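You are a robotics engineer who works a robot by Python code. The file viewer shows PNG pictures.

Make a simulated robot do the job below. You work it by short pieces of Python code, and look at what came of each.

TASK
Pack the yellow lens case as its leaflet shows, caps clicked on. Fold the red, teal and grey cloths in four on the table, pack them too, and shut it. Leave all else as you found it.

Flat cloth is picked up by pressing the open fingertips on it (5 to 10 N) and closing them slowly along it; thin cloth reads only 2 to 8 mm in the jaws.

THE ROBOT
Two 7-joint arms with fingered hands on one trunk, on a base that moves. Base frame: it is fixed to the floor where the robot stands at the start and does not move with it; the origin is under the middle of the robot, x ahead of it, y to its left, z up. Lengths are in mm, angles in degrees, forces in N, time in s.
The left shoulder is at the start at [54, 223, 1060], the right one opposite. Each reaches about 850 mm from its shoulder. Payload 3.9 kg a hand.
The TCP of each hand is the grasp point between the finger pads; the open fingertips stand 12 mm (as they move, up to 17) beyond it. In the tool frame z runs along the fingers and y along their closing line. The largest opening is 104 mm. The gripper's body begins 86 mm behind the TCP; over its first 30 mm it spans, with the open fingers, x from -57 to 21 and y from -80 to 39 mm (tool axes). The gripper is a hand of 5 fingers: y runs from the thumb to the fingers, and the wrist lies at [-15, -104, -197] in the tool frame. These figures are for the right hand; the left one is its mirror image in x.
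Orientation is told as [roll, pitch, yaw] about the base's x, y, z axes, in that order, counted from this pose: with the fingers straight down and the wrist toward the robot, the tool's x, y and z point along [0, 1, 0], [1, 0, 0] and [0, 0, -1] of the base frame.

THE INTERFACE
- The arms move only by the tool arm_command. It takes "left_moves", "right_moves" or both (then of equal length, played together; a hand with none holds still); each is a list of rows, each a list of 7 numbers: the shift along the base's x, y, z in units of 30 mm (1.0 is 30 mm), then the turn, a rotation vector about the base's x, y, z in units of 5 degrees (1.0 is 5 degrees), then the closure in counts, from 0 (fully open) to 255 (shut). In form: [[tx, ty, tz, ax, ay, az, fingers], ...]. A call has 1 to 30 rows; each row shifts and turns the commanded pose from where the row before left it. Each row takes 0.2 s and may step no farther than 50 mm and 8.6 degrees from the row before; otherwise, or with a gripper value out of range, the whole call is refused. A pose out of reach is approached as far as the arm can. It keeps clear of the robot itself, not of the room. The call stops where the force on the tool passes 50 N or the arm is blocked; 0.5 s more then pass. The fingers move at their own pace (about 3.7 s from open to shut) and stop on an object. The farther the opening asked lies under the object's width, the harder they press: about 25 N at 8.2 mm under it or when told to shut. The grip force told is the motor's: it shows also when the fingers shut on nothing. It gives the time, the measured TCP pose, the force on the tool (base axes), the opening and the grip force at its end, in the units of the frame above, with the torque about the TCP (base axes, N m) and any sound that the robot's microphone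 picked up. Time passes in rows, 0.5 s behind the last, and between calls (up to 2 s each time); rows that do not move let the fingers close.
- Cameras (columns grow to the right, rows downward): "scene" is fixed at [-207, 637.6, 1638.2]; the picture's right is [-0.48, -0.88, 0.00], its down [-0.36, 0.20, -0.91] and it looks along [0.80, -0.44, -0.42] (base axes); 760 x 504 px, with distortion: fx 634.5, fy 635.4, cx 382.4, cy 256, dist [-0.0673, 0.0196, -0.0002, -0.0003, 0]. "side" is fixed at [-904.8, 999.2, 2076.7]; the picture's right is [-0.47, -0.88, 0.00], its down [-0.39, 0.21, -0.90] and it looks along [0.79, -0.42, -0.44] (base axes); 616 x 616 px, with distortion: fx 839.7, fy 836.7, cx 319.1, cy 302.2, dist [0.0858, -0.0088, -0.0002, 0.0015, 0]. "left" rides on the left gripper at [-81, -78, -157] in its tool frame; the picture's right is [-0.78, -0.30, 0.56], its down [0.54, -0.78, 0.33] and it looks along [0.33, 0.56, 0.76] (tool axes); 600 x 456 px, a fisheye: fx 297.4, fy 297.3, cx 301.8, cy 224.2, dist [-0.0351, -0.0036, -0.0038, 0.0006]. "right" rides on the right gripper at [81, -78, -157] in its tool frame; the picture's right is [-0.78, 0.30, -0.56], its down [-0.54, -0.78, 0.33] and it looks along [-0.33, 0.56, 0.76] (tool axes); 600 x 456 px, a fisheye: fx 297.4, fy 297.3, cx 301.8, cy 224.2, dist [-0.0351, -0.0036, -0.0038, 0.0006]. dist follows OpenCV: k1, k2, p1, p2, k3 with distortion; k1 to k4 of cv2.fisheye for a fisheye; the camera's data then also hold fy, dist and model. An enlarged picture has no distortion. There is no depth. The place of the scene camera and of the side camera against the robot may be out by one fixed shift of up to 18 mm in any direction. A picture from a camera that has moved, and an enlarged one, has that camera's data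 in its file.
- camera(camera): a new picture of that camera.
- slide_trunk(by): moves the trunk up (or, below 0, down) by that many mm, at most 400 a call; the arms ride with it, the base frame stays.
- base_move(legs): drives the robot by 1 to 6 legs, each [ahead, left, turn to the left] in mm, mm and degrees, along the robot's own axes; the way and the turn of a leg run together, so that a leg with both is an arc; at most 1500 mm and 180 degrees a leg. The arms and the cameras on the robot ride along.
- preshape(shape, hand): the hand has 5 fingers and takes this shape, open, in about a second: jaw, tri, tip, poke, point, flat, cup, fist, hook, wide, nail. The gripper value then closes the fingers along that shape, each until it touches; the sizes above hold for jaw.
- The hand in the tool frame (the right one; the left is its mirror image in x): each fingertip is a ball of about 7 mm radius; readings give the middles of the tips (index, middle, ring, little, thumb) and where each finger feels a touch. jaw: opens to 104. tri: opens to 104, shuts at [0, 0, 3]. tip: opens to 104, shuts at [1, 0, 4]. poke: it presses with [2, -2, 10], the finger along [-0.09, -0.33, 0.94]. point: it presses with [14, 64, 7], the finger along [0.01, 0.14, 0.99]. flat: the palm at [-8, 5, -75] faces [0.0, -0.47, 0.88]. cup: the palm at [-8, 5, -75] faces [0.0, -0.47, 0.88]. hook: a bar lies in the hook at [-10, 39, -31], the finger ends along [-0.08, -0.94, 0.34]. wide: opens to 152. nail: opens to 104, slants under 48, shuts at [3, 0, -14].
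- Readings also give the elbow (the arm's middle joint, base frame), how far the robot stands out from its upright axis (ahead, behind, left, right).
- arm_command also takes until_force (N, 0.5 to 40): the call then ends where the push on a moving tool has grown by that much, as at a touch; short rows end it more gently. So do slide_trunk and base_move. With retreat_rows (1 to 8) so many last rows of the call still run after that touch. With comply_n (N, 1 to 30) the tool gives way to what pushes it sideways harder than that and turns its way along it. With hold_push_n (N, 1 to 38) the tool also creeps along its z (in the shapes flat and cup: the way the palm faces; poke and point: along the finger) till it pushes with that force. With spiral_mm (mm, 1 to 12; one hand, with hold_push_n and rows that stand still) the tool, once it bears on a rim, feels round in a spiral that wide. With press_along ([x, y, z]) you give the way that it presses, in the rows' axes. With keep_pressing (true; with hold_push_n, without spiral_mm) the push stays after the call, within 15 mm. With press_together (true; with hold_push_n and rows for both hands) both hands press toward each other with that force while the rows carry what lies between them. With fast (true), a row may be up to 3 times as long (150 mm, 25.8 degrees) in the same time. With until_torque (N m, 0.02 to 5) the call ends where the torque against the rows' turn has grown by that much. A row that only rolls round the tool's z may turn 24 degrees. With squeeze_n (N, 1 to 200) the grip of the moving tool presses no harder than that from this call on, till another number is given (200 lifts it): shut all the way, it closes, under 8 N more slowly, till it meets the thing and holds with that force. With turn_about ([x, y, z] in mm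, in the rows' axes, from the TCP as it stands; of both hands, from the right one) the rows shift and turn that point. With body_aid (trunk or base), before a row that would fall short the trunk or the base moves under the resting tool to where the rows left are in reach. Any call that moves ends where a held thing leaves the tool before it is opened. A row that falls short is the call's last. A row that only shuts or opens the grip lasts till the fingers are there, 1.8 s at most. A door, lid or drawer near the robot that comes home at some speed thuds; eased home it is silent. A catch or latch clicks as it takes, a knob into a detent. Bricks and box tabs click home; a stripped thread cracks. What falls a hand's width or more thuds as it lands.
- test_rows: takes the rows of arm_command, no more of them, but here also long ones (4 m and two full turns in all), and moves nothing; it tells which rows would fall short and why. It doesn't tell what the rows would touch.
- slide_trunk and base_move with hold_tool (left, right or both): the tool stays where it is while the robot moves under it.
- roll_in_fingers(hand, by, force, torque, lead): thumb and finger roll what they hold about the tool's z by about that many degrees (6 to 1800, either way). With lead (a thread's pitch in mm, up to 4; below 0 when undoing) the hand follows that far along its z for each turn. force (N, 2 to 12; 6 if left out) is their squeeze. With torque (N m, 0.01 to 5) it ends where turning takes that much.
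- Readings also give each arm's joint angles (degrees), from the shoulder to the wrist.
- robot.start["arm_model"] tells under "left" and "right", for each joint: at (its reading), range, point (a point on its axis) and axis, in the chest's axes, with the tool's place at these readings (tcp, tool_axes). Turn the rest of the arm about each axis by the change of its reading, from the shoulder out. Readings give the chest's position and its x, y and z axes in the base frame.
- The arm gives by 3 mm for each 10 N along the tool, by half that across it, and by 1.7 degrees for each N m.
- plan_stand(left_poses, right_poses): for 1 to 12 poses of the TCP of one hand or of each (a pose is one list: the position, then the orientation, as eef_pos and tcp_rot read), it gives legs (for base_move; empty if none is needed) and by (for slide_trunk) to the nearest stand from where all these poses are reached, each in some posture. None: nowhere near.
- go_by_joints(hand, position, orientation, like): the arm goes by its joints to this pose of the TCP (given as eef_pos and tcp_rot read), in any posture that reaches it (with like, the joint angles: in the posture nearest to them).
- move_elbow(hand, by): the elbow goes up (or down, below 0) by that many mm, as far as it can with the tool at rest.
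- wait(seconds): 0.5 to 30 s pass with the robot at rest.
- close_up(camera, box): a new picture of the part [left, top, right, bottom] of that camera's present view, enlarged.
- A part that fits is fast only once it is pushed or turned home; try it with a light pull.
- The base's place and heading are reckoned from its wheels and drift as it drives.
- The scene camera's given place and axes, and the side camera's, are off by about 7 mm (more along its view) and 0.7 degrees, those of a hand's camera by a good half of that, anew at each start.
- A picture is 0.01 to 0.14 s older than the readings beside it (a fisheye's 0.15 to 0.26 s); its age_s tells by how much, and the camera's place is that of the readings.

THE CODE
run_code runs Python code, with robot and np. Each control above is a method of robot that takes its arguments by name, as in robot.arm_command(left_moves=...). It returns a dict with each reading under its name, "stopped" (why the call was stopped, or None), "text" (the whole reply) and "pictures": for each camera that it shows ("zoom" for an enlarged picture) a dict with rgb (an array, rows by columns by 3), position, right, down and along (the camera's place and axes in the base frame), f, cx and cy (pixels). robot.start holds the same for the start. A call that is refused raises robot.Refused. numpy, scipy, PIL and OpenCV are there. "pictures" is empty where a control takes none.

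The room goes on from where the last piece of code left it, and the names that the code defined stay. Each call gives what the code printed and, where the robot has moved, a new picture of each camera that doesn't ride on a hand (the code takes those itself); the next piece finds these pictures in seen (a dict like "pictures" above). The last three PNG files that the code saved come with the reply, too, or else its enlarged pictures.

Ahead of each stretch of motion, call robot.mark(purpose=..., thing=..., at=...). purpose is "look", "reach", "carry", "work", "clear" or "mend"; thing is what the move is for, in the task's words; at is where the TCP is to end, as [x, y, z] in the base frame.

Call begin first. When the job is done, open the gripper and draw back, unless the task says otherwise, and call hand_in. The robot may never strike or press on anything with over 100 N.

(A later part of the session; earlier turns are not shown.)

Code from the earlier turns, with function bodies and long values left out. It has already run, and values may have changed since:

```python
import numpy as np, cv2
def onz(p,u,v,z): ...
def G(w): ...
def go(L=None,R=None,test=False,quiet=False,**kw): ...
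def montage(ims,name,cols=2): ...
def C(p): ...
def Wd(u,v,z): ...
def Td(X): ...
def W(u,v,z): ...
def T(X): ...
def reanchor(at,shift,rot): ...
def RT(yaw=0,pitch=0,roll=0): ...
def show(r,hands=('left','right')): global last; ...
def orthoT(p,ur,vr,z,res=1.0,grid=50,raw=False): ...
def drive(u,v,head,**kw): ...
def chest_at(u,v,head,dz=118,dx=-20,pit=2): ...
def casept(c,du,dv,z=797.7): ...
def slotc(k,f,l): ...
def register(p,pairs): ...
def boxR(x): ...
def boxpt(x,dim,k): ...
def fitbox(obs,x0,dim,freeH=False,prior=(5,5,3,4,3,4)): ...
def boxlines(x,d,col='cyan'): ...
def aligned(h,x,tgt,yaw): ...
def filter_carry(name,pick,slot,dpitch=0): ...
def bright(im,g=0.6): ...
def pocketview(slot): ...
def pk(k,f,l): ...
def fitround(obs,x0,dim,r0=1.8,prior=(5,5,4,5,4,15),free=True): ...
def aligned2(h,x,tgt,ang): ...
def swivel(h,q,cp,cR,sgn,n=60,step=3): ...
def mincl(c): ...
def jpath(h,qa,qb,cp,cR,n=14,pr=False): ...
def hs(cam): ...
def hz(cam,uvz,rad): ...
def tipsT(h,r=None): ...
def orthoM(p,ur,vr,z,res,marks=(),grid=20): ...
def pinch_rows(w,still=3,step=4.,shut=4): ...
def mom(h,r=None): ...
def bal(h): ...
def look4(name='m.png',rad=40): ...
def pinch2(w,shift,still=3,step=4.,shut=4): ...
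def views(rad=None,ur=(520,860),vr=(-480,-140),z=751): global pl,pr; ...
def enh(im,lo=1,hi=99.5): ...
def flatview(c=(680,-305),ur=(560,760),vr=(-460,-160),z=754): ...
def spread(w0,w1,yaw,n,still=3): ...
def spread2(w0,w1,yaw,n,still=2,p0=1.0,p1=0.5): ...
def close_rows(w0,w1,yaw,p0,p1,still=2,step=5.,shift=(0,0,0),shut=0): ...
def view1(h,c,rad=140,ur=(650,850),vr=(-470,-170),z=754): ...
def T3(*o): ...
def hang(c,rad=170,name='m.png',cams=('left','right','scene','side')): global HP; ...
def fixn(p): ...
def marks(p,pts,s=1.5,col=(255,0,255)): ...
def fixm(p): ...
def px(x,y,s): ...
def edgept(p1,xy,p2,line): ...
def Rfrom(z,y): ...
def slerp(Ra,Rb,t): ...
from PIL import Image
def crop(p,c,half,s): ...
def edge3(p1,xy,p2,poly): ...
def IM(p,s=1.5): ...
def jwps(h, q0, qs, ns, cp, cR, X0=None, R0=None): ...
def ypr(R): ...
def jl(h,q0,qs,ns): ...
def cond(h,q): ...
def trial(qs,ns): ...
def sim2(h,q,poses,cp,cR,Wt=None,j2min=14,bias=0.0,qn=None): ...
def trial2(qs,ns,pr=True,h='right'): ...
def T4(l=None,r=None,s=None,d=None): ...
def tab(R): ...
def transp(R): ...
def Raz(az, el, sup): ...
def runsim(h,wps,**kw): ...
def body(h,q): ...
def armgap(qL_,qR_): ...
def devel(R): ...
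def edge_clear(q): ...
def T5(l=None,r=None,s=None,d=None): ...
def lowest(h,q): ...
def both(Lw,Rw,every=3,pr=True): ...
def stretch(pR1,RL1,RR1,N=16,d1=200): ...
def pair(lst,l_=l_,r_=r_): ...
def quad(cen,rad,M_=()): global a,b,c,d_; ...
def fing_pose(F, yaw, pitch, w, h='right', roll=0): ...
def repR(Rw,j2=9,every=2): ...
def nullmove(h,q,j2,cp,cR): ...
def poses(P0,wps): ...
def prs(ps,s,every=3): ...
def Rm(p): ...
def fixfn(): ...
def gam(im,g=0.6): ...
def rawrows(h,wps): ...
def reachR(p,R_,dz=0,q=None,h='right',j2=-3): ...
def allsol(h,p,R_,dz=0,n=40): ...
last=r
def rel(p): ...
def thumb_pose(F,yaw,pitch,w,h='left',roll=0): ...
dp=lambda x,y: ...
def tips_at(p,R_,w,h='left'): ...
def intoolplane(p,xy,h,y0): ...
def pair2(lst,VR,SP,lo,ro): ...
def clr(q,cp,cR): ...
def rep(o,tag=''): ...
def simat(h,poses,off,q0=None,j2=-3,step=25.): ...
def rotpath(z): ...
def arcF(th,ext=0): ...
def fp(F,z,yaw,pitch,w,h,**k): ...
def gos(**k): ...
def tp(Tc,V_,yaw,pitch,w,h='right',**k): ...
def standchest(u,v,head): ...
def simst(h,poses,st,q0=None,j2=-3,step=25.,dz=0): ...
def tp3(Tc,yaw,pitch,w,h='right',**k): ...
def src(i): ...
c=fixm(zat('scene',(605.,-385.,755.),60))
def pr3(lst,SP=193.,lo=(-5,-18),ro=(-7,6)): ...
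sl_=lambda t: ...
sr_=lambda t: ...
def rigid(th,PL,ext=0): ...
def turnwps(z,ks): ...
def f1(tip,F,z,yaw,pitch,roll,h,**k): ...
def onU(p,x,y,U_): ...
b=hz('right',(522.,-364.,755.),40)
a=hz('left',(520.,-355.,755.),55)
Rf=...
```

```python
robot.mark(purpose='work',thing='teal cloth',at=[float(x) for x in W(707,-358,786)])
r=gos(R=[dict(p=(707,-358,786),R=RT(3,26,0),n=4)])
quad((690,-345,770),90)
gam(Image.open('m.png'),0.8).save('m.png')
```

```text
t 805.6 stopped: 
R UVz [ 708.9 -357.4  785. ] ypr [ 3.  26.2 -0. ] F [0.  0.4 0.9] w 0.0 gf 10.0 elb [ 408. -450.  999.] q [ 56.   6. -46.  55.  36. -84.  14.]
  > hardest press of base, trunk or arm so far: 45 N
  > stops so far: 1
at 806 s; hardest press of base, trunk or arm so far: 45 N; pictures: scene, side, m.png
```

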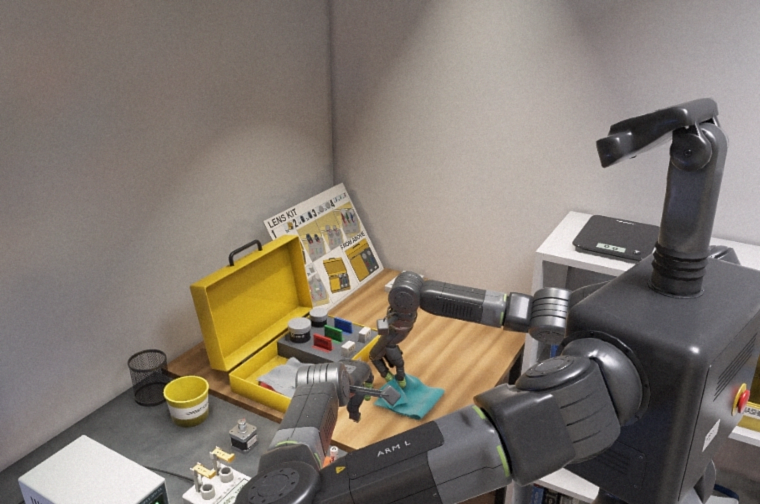

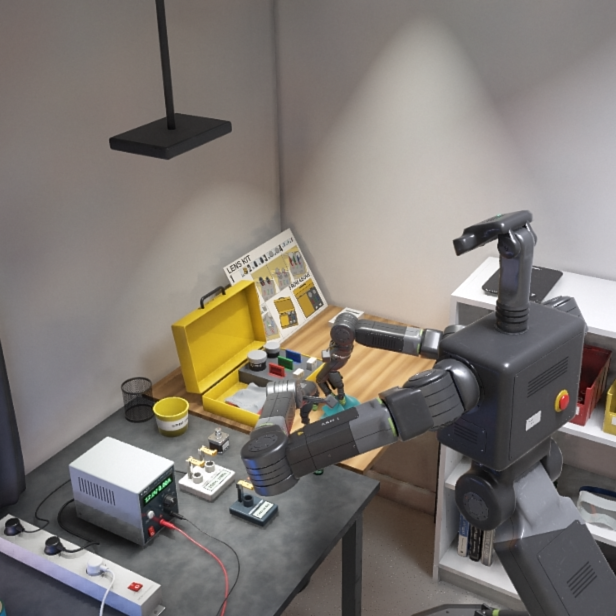

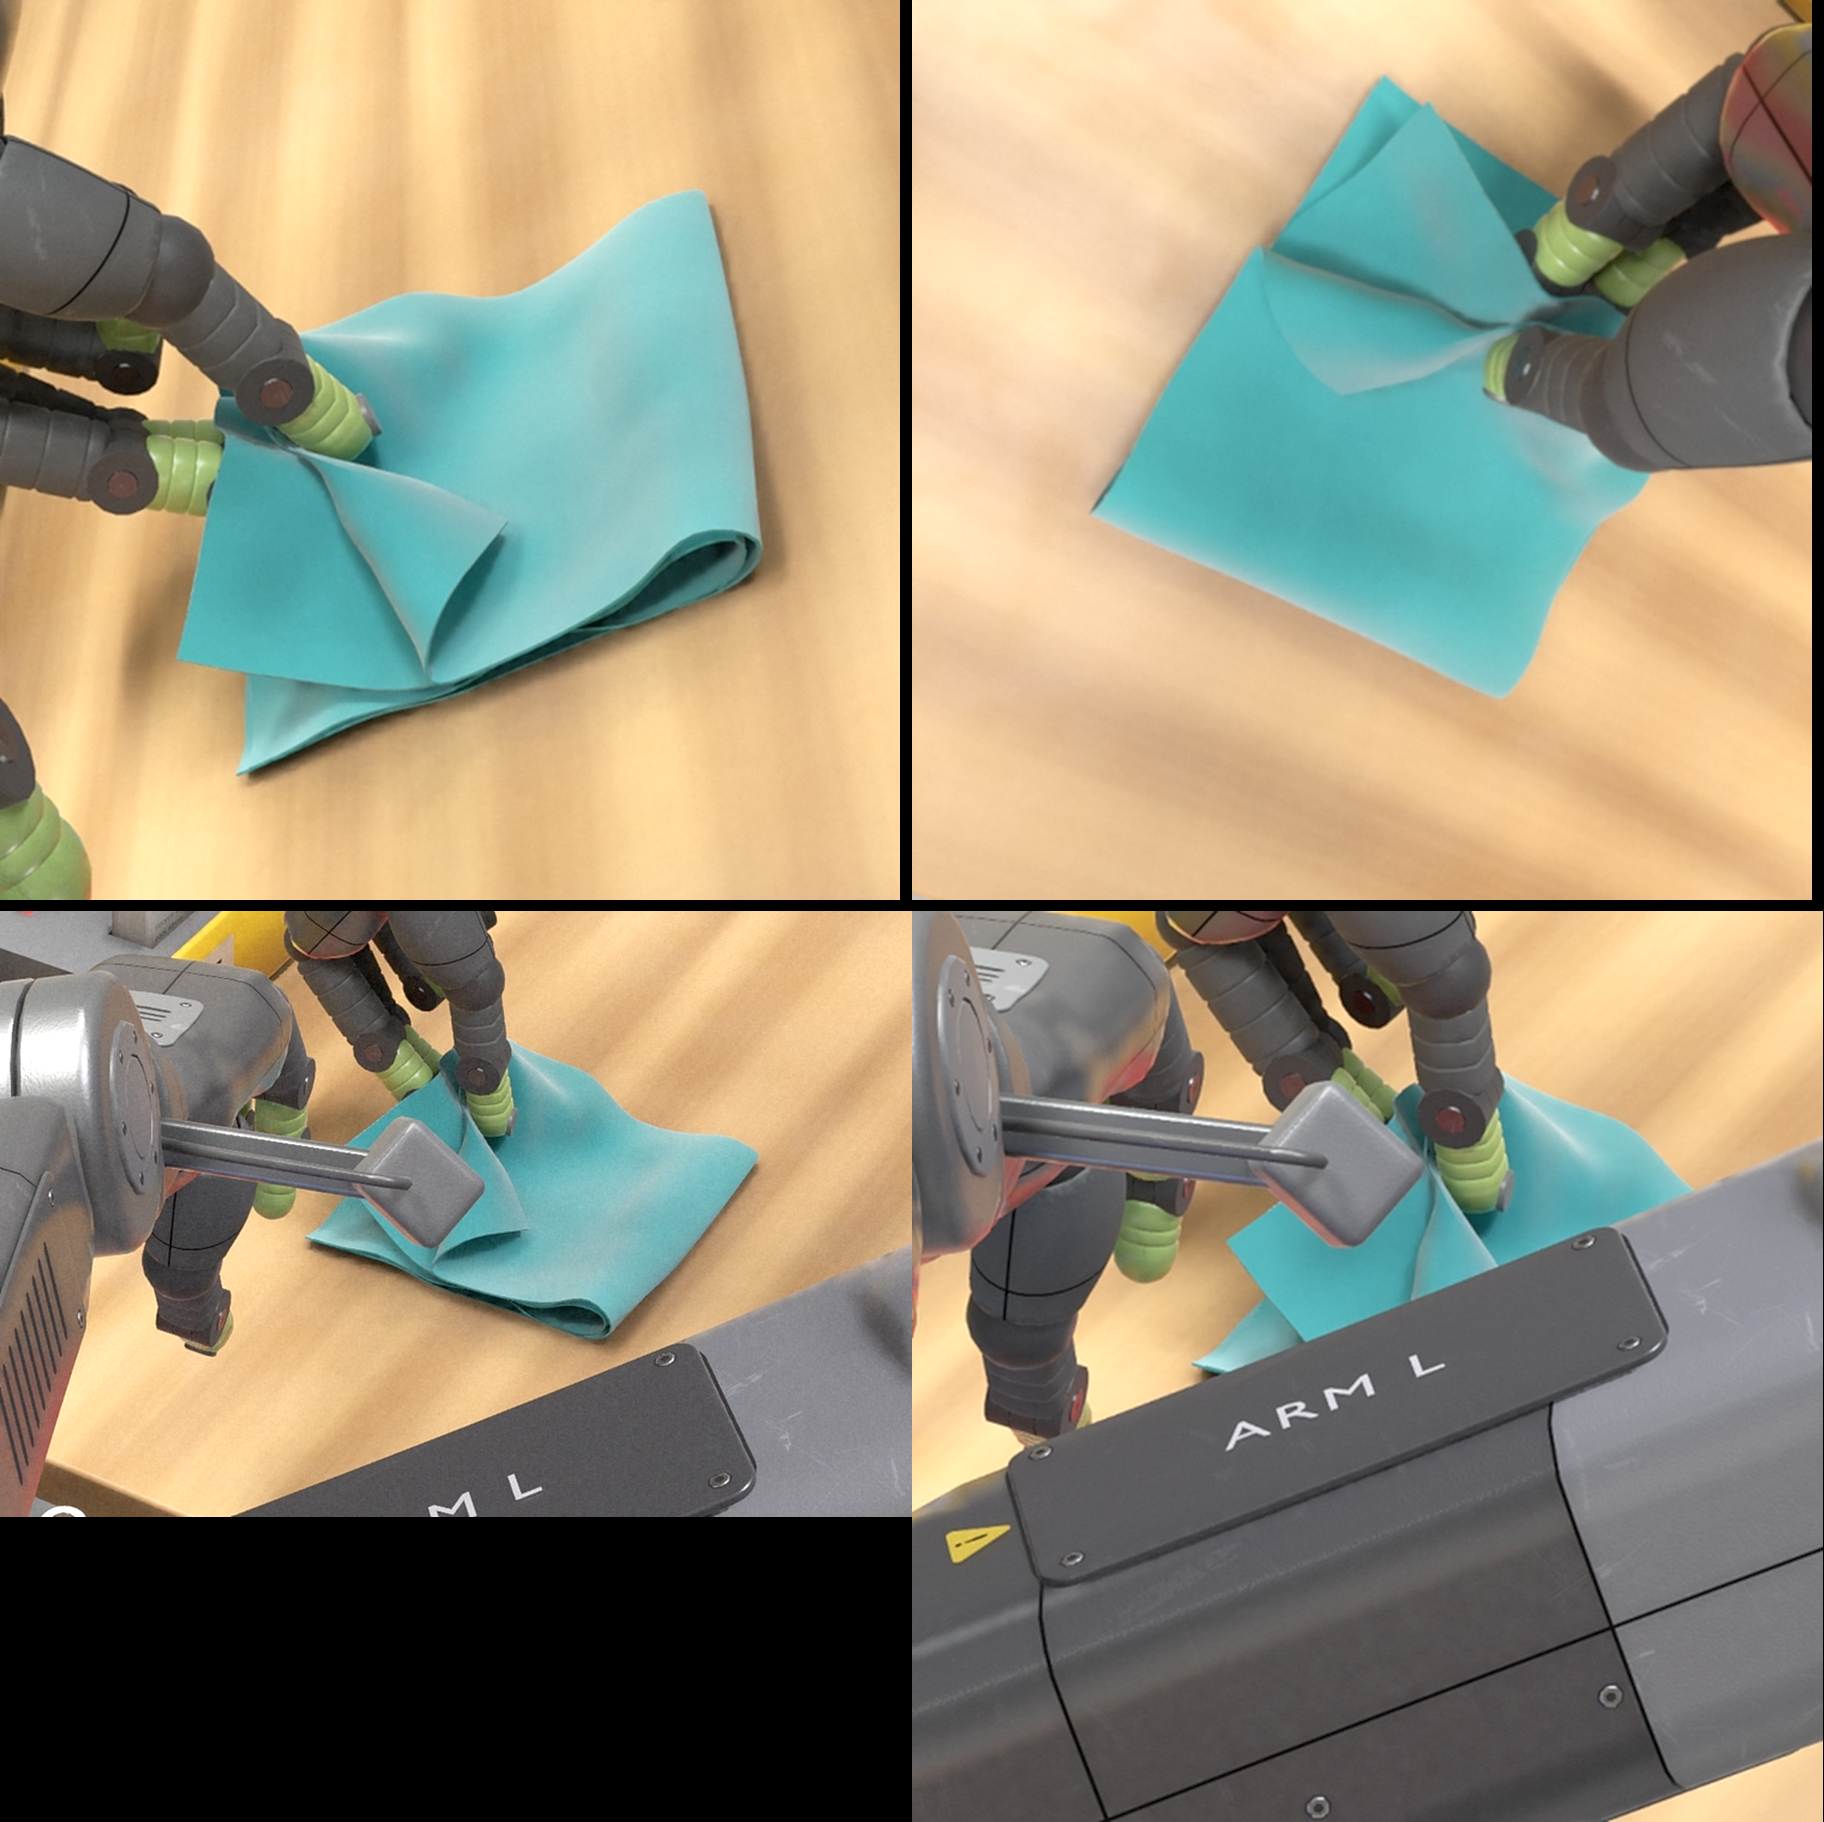

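```python
robot.mark(purpose='clear',thing='teal cloth',at=[float(x) for x in W(755,-340,812)])
Rw=[dict(n=3,g=G(18)),dict(p=(730,-346,786),R=RT(3,20,0),g=G(20),n=4),dict(p=(754,-336,787),R=RT(3,14,0),g=G(20),n=4),dict(p=(757,-340,815),R=RT(3,8,0),g=G(26),n=3)]
r=gos(R=Rw)
quad((690,-355,765),95)
gam(Image.open('m.png'),0.85).save('m.png')
```

```text
t 809.8 stopped: 
R UVz [ 758.  -339.8  813.8] ypr [3.  8.2 0.1] F [0.2 0.9 0.8] w 23.4 gf 0.0 elb [ 397. -456.  987.] q [ 53.   7. -46.  64.  29. -73.  19.]
  > hardest press of base, trunk or arm so far: 45 N
  > stops so far: 1
at 810 s; hardest press of base, trunk or arm so far: 45 N; pictures: scene, side, m.png
```

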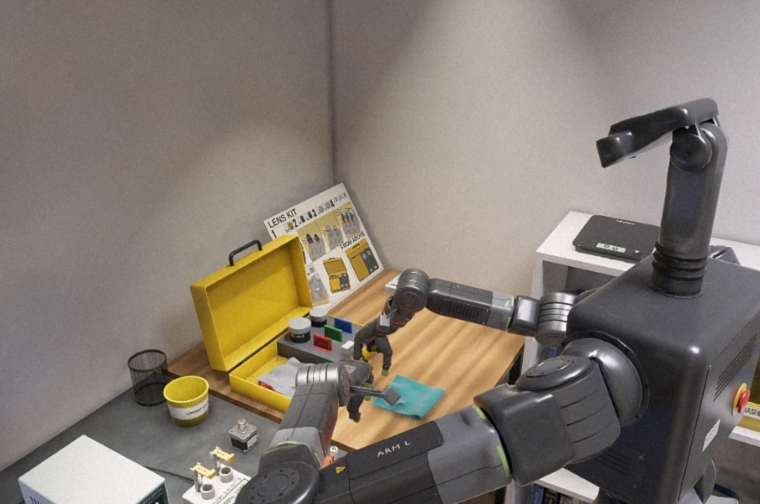

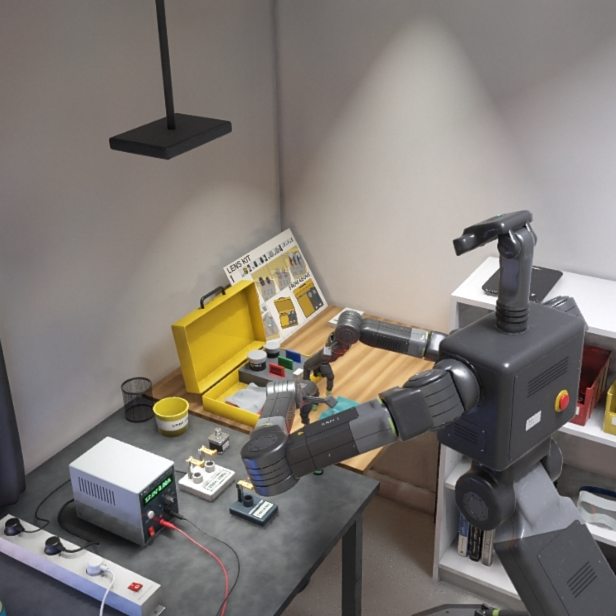

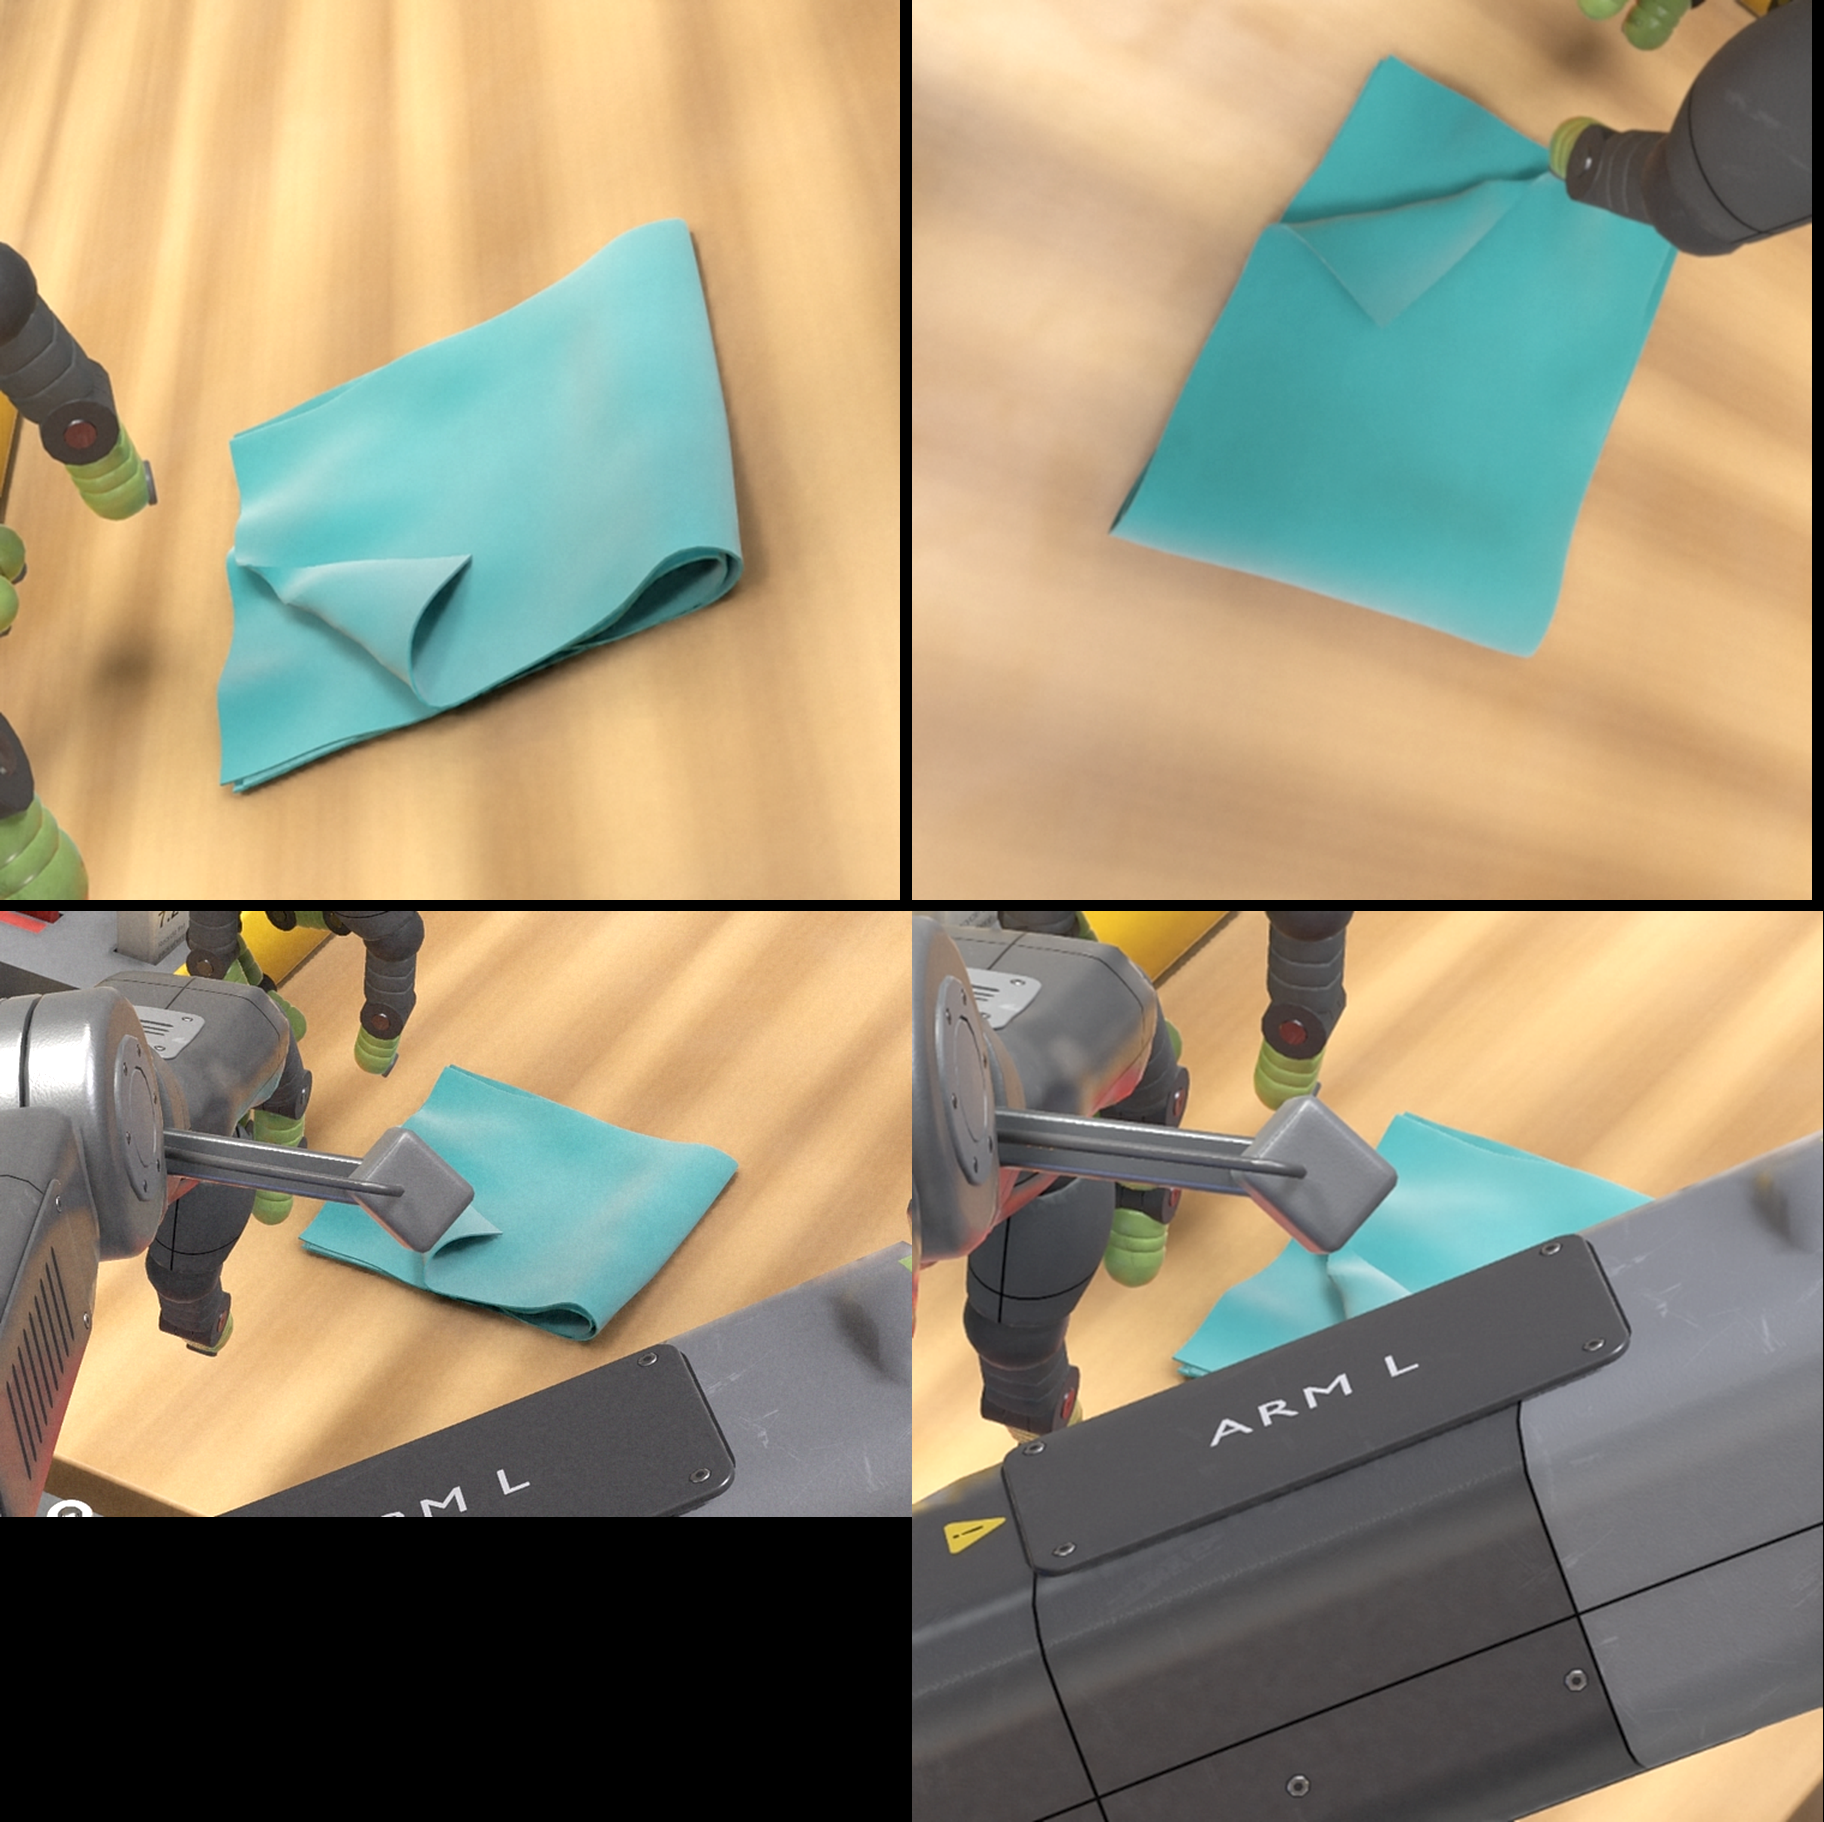

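```python
print('dog',T5(l=(471,555),r=(1382,328),s=(501,1234)))
print('hingeL',T5(l=(413,680),r=(1283,224)),'hingeFar',T5(l=(240,562),r=(1545,176)))
polyL=[px(x,y,1.5) for x,y in [(471,555),(445,578),(422,610),(412,650),(413,680)]]
for q_ in [(1350,292),(1320,260),(1295,235)]: print(q_,edge3(b,px(q_[0]-912,q_[1],1.5),a,polyL))
print('farL',T5(l=(221,782),r=(1390,56),s=(299,1240)),'foldL',T5(l=(741,570),r=(1111,531),s=(599,1325)),'foldR',T5(l=(686,222),r=(1532,655),s=(737,1167)))
print('topfold',np.round(T(onz(a,*px(700,548,1.5),768))))
montage([orthoM(p_,(600,780),(-450,-270),760,0.25) for p_ in (a,b)],'o.png')
```

```text
dog (array([ 681.8, -340.5,  753.9]), [1.6, 1.8, 2.4])
hingeL (array([ 693.7, -299.4,  764.5]), [1.7, 1.7]) hingeFar (array([ 738.7, -359.1,  765.2]), [0.6, 0.6])
(1350, 292) (array([ 688. , -323.2,  763.9]), 0.0)
(1320, 260) (array([ 691.6, -311.5,  764.8]), 0.0)
(1295, 235) (array([ 693.8, -303.1,  762. ]), 0.2)
farL (array([ 745.8, -301.3,  752.6]), [2.1, 2.3, 3.6]) foldL (array([ 624.6, -305.6,  757.8]), [2.0, 1.9, 3.8]) foldR (array([ 626.2, -428.5,  749.3]), [1.0, 0.8, 0.9])
topfold [ 630. -303.  768.]
at 810 s; hardest press of base, trunk or arm so far: 45 N; pictures: o.png
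```

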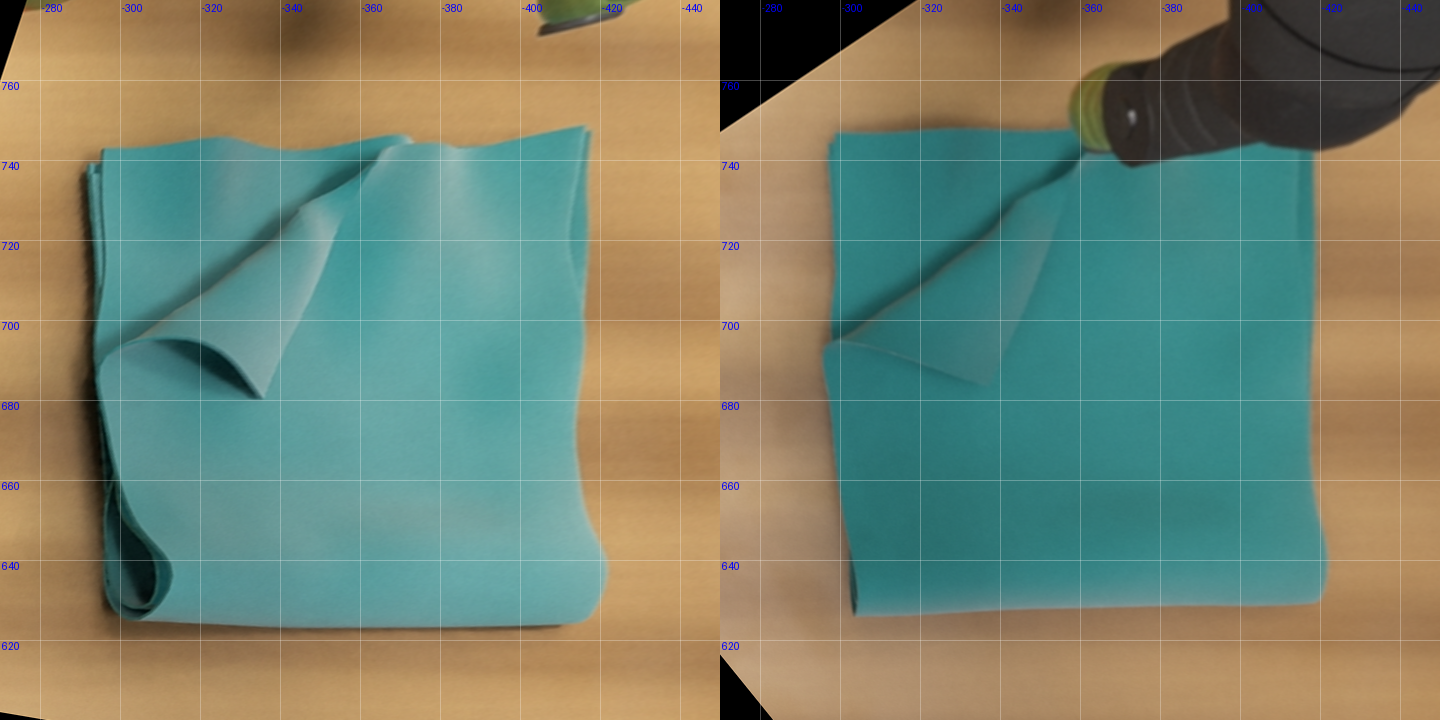

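```python
Rw=[fp((690,-342),800,6,10,32,'right',n=4),fp((686,-338),770,6,10,32,'right',n=3)]
Rs=[fp((694,-333),766.5,6,10,32,'right',n=2),fp((738,-305),767,6,10,32,'right',n=6),fp((748,-303),790,6,8,32,'right',n=2)]
_=repR(Rw+Rs,j2=-3,every=4)
robot.mark(purpose='mend',thing='teal cloth',at=[float(x) for x in W(*Rs[-1]['p'])])
r=gos(R=Rw+Rs)
quad((690,-355,765),95)
gam(Image.open('m.png'),0.85).save('m.png')
```

```text
3 [ 668 -342  808] q [ 43  17 -46  89  30 -81  23] elb [ 339 -499  950] shelf 76 err 0.00 gap 114
7 [ 668 -335  776] q [ 41  16 -47  85  28 -77  23] elb [ 333 -491  941] shelf 84 err 0.00 gap 97
11 [ 694 -319  775] q [ 44  11 -48  78  27 -75  22] elb [ 355 -470  949] shelf 105 err 0.00 gap 73
15 [ 721 -304  786] q [ 48   7 -48  72  27 -74  21] elb [ 377 -452  961] shelf 123 err 0.00 gap 61
16 [ 726 -303  797] q [ 48   7 -48  72  27 -74  22] elb [ 379 -452  965] shelf 123 err 0.00 gap 64
t 813.6 stopped: 
R UVz [ 727.2 -303.   795.9] ypr [6.2 8.4 0.1] F [-0.   0.7  1.2] w 29.0 gf 0.1 elb [ 381. -453.  966.] q [ 49.   7. -48.  72.  28. -74.  21.]
  > hardest press of base, trunk or arm so far: 45 N
  > stops so far: 1
at 814 s; hardest press of base, trunk or arm so far: 45 N; pictures: scene, side, m.png
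```

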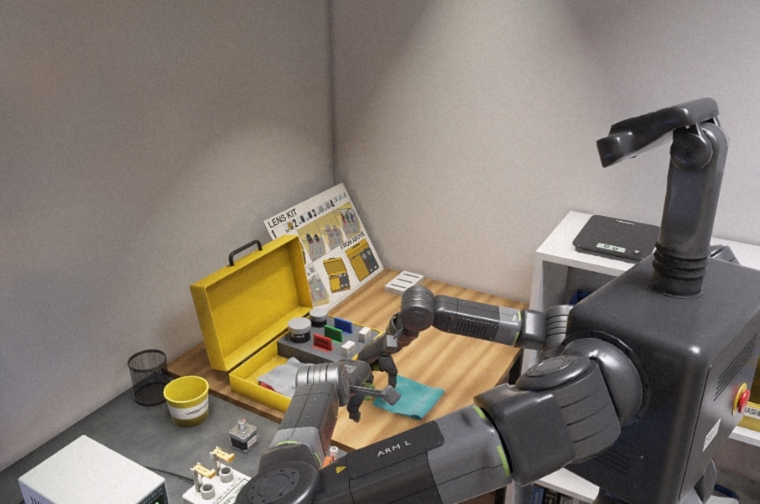

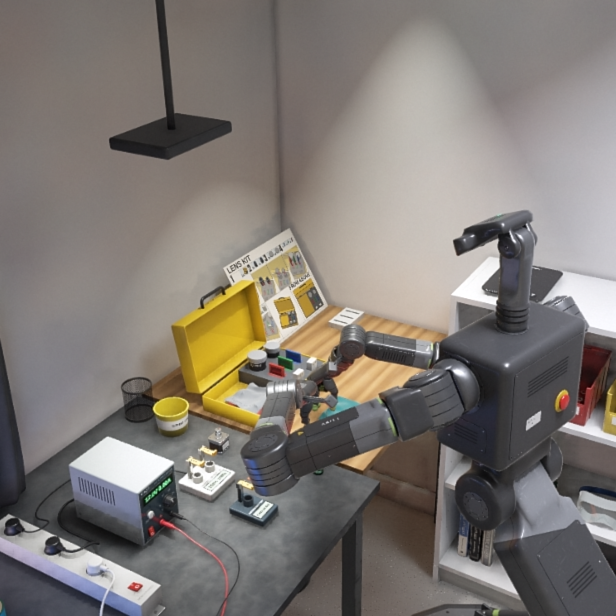

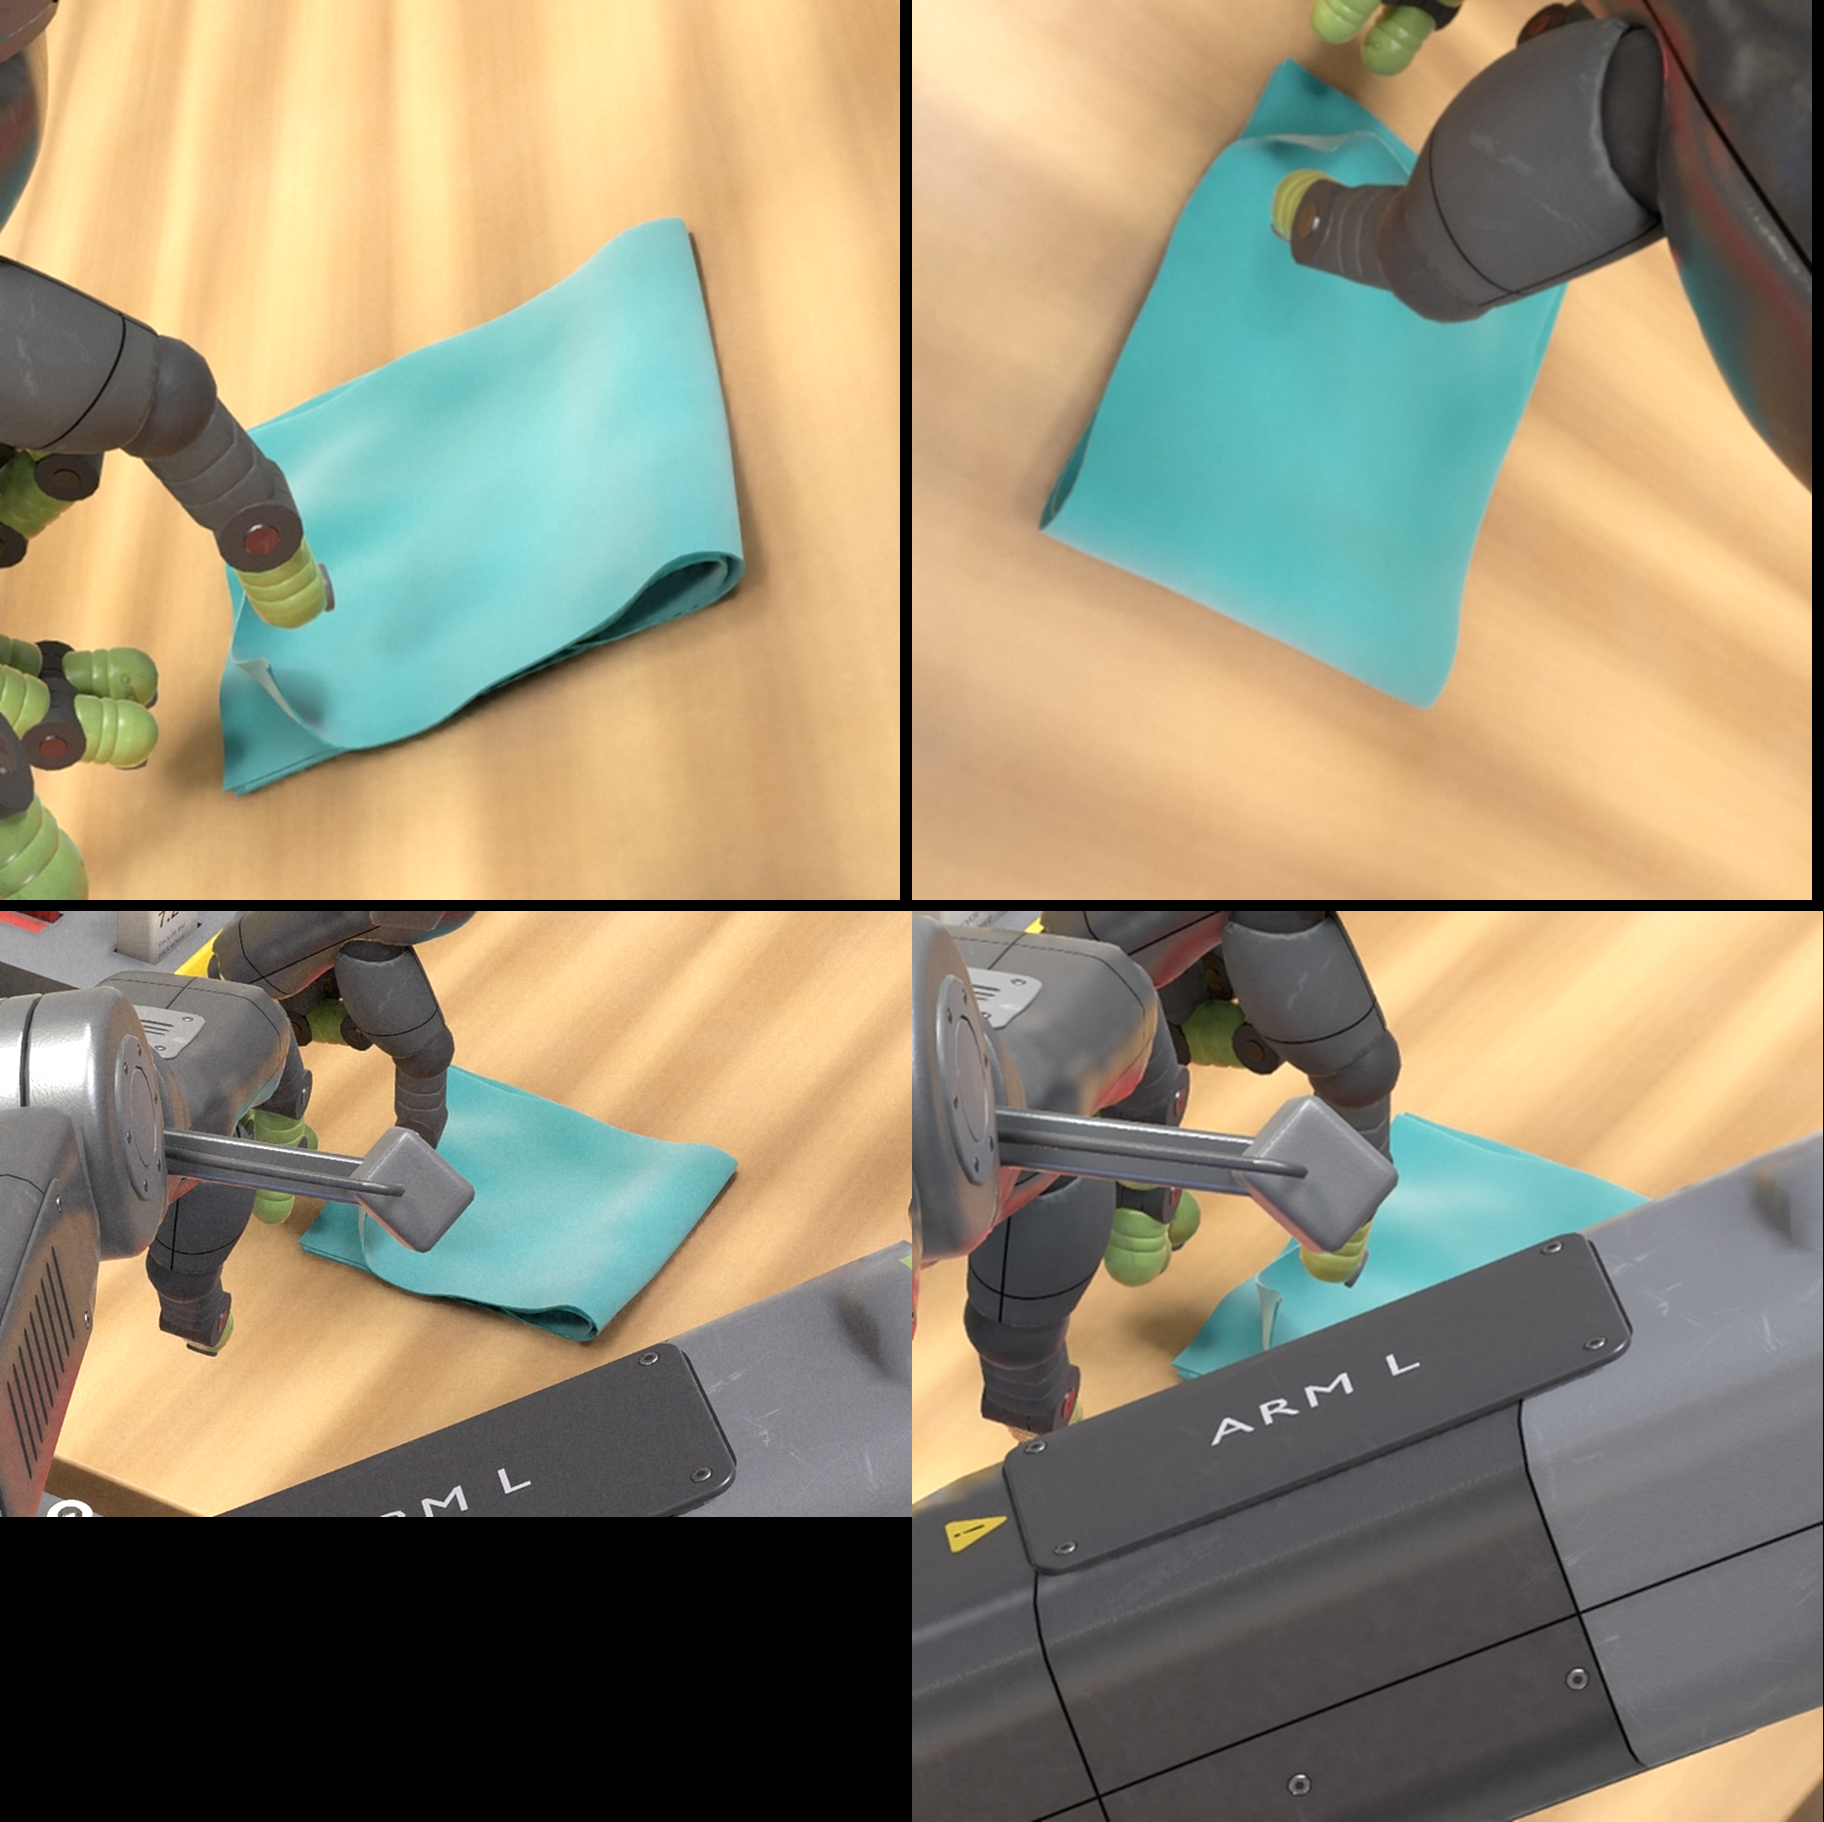

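```python
quad((725,-315,768),55)
print(tipsT('right')[[0,1,4]])
```

```text
[[ 747.8 -291.5  787.9]
 [ 749.4 -308.3  789.1]
 [ 703.3 -305.7  796.9]]
at 814 s; hardest press of base, trunk or arm so far: 45 N; pictures: m.png
```

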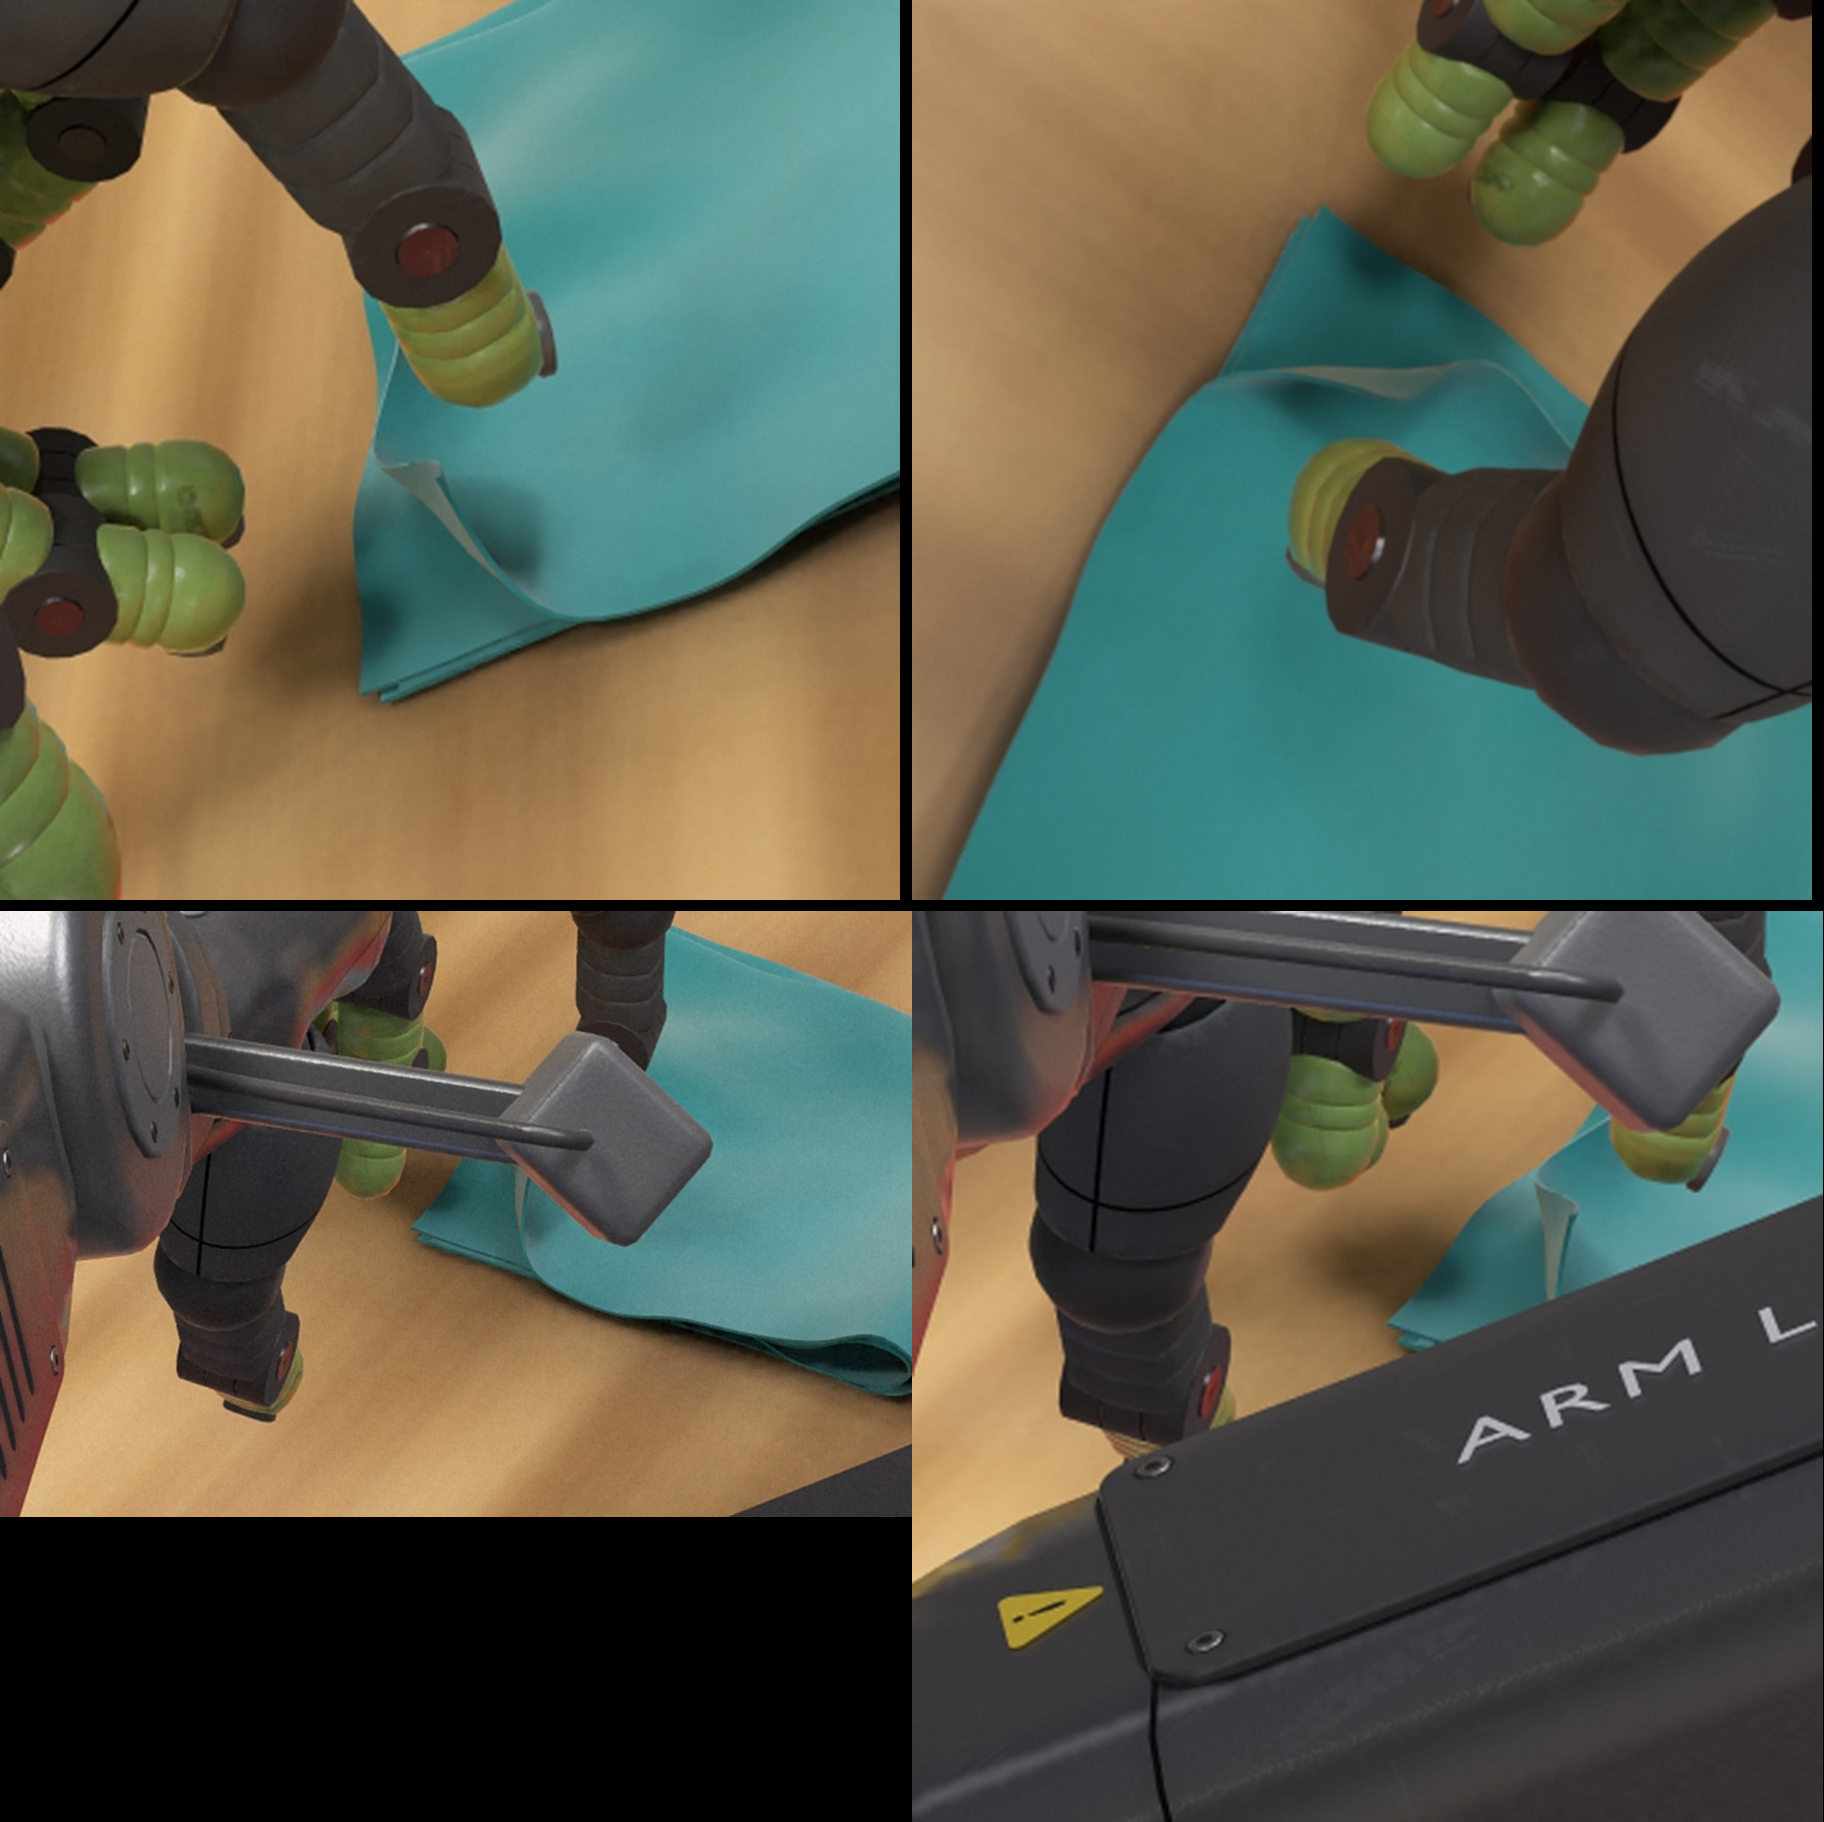

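```python
print('tip',T5(l=(440,462),r=(1400,400),d=(1577,1205)))
Rs=[tp3((706,-320,769),6,-4,30,'right',n=3),tp3((726,-310,766),6,-6,26,'right',n=3),tp3((750,-298,765.5),6,-6,24,'right',n=3),tp3((752,-300,792),6,-4,26,'right',n=2)]
_=repR(Rs,j2=-3,every=3)
robot.mark(purpose='mend',thing='teal cloth',at=[float(x) for x in W(*Rs[-1]['p'])])
r=gos(R=Rs+[fp((705,-360),805,3,4,38,'right',n=4)])
quad((690,-355,765),95)
```

```text
tip (array([ 727.4, -320.6,  765.4]), [1.3, 2.8, 3.0])
2 [ 728 -318  774] q [ 41  13 -48  79  20 -60  25] elb [ 338 -473  937] shelf 102 err 0.00 gap 73
5 [ 745 -308  771] q [ 42  10 -48  75  18 -56  25] elb [ 348 -461  939] shelf 114 err 0.00 gap 60
8 [ 768 -296  770] q [ 45   6 -49  67  18 -54  24] elb [ 367 -442  949] shelf 133 err 0.00 gap 45
10 [ 772 -298  796] q [ 48   6 -48  68  21 -59  23] elb [ 378 -445  961] shelf 130 err 0.00 gap 57
t 817.1 stopped: 
R UVz [ 679.8 -358.7  809.4] ypr [3.1 4.4 0.2] F [0.1 0.9 0.9] w 35.3 gf 0.0 elb [ 325. -510.  947.] q [ 41.  20. -45.  91.  27. -76.  25.]
  > hardest press of base, trunk or arm so far: 45 N
  > stops so far: 1
at 817 s; hardest press of base, trunk or arm so far: 45 N; pictures: scene, side, m.png
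```

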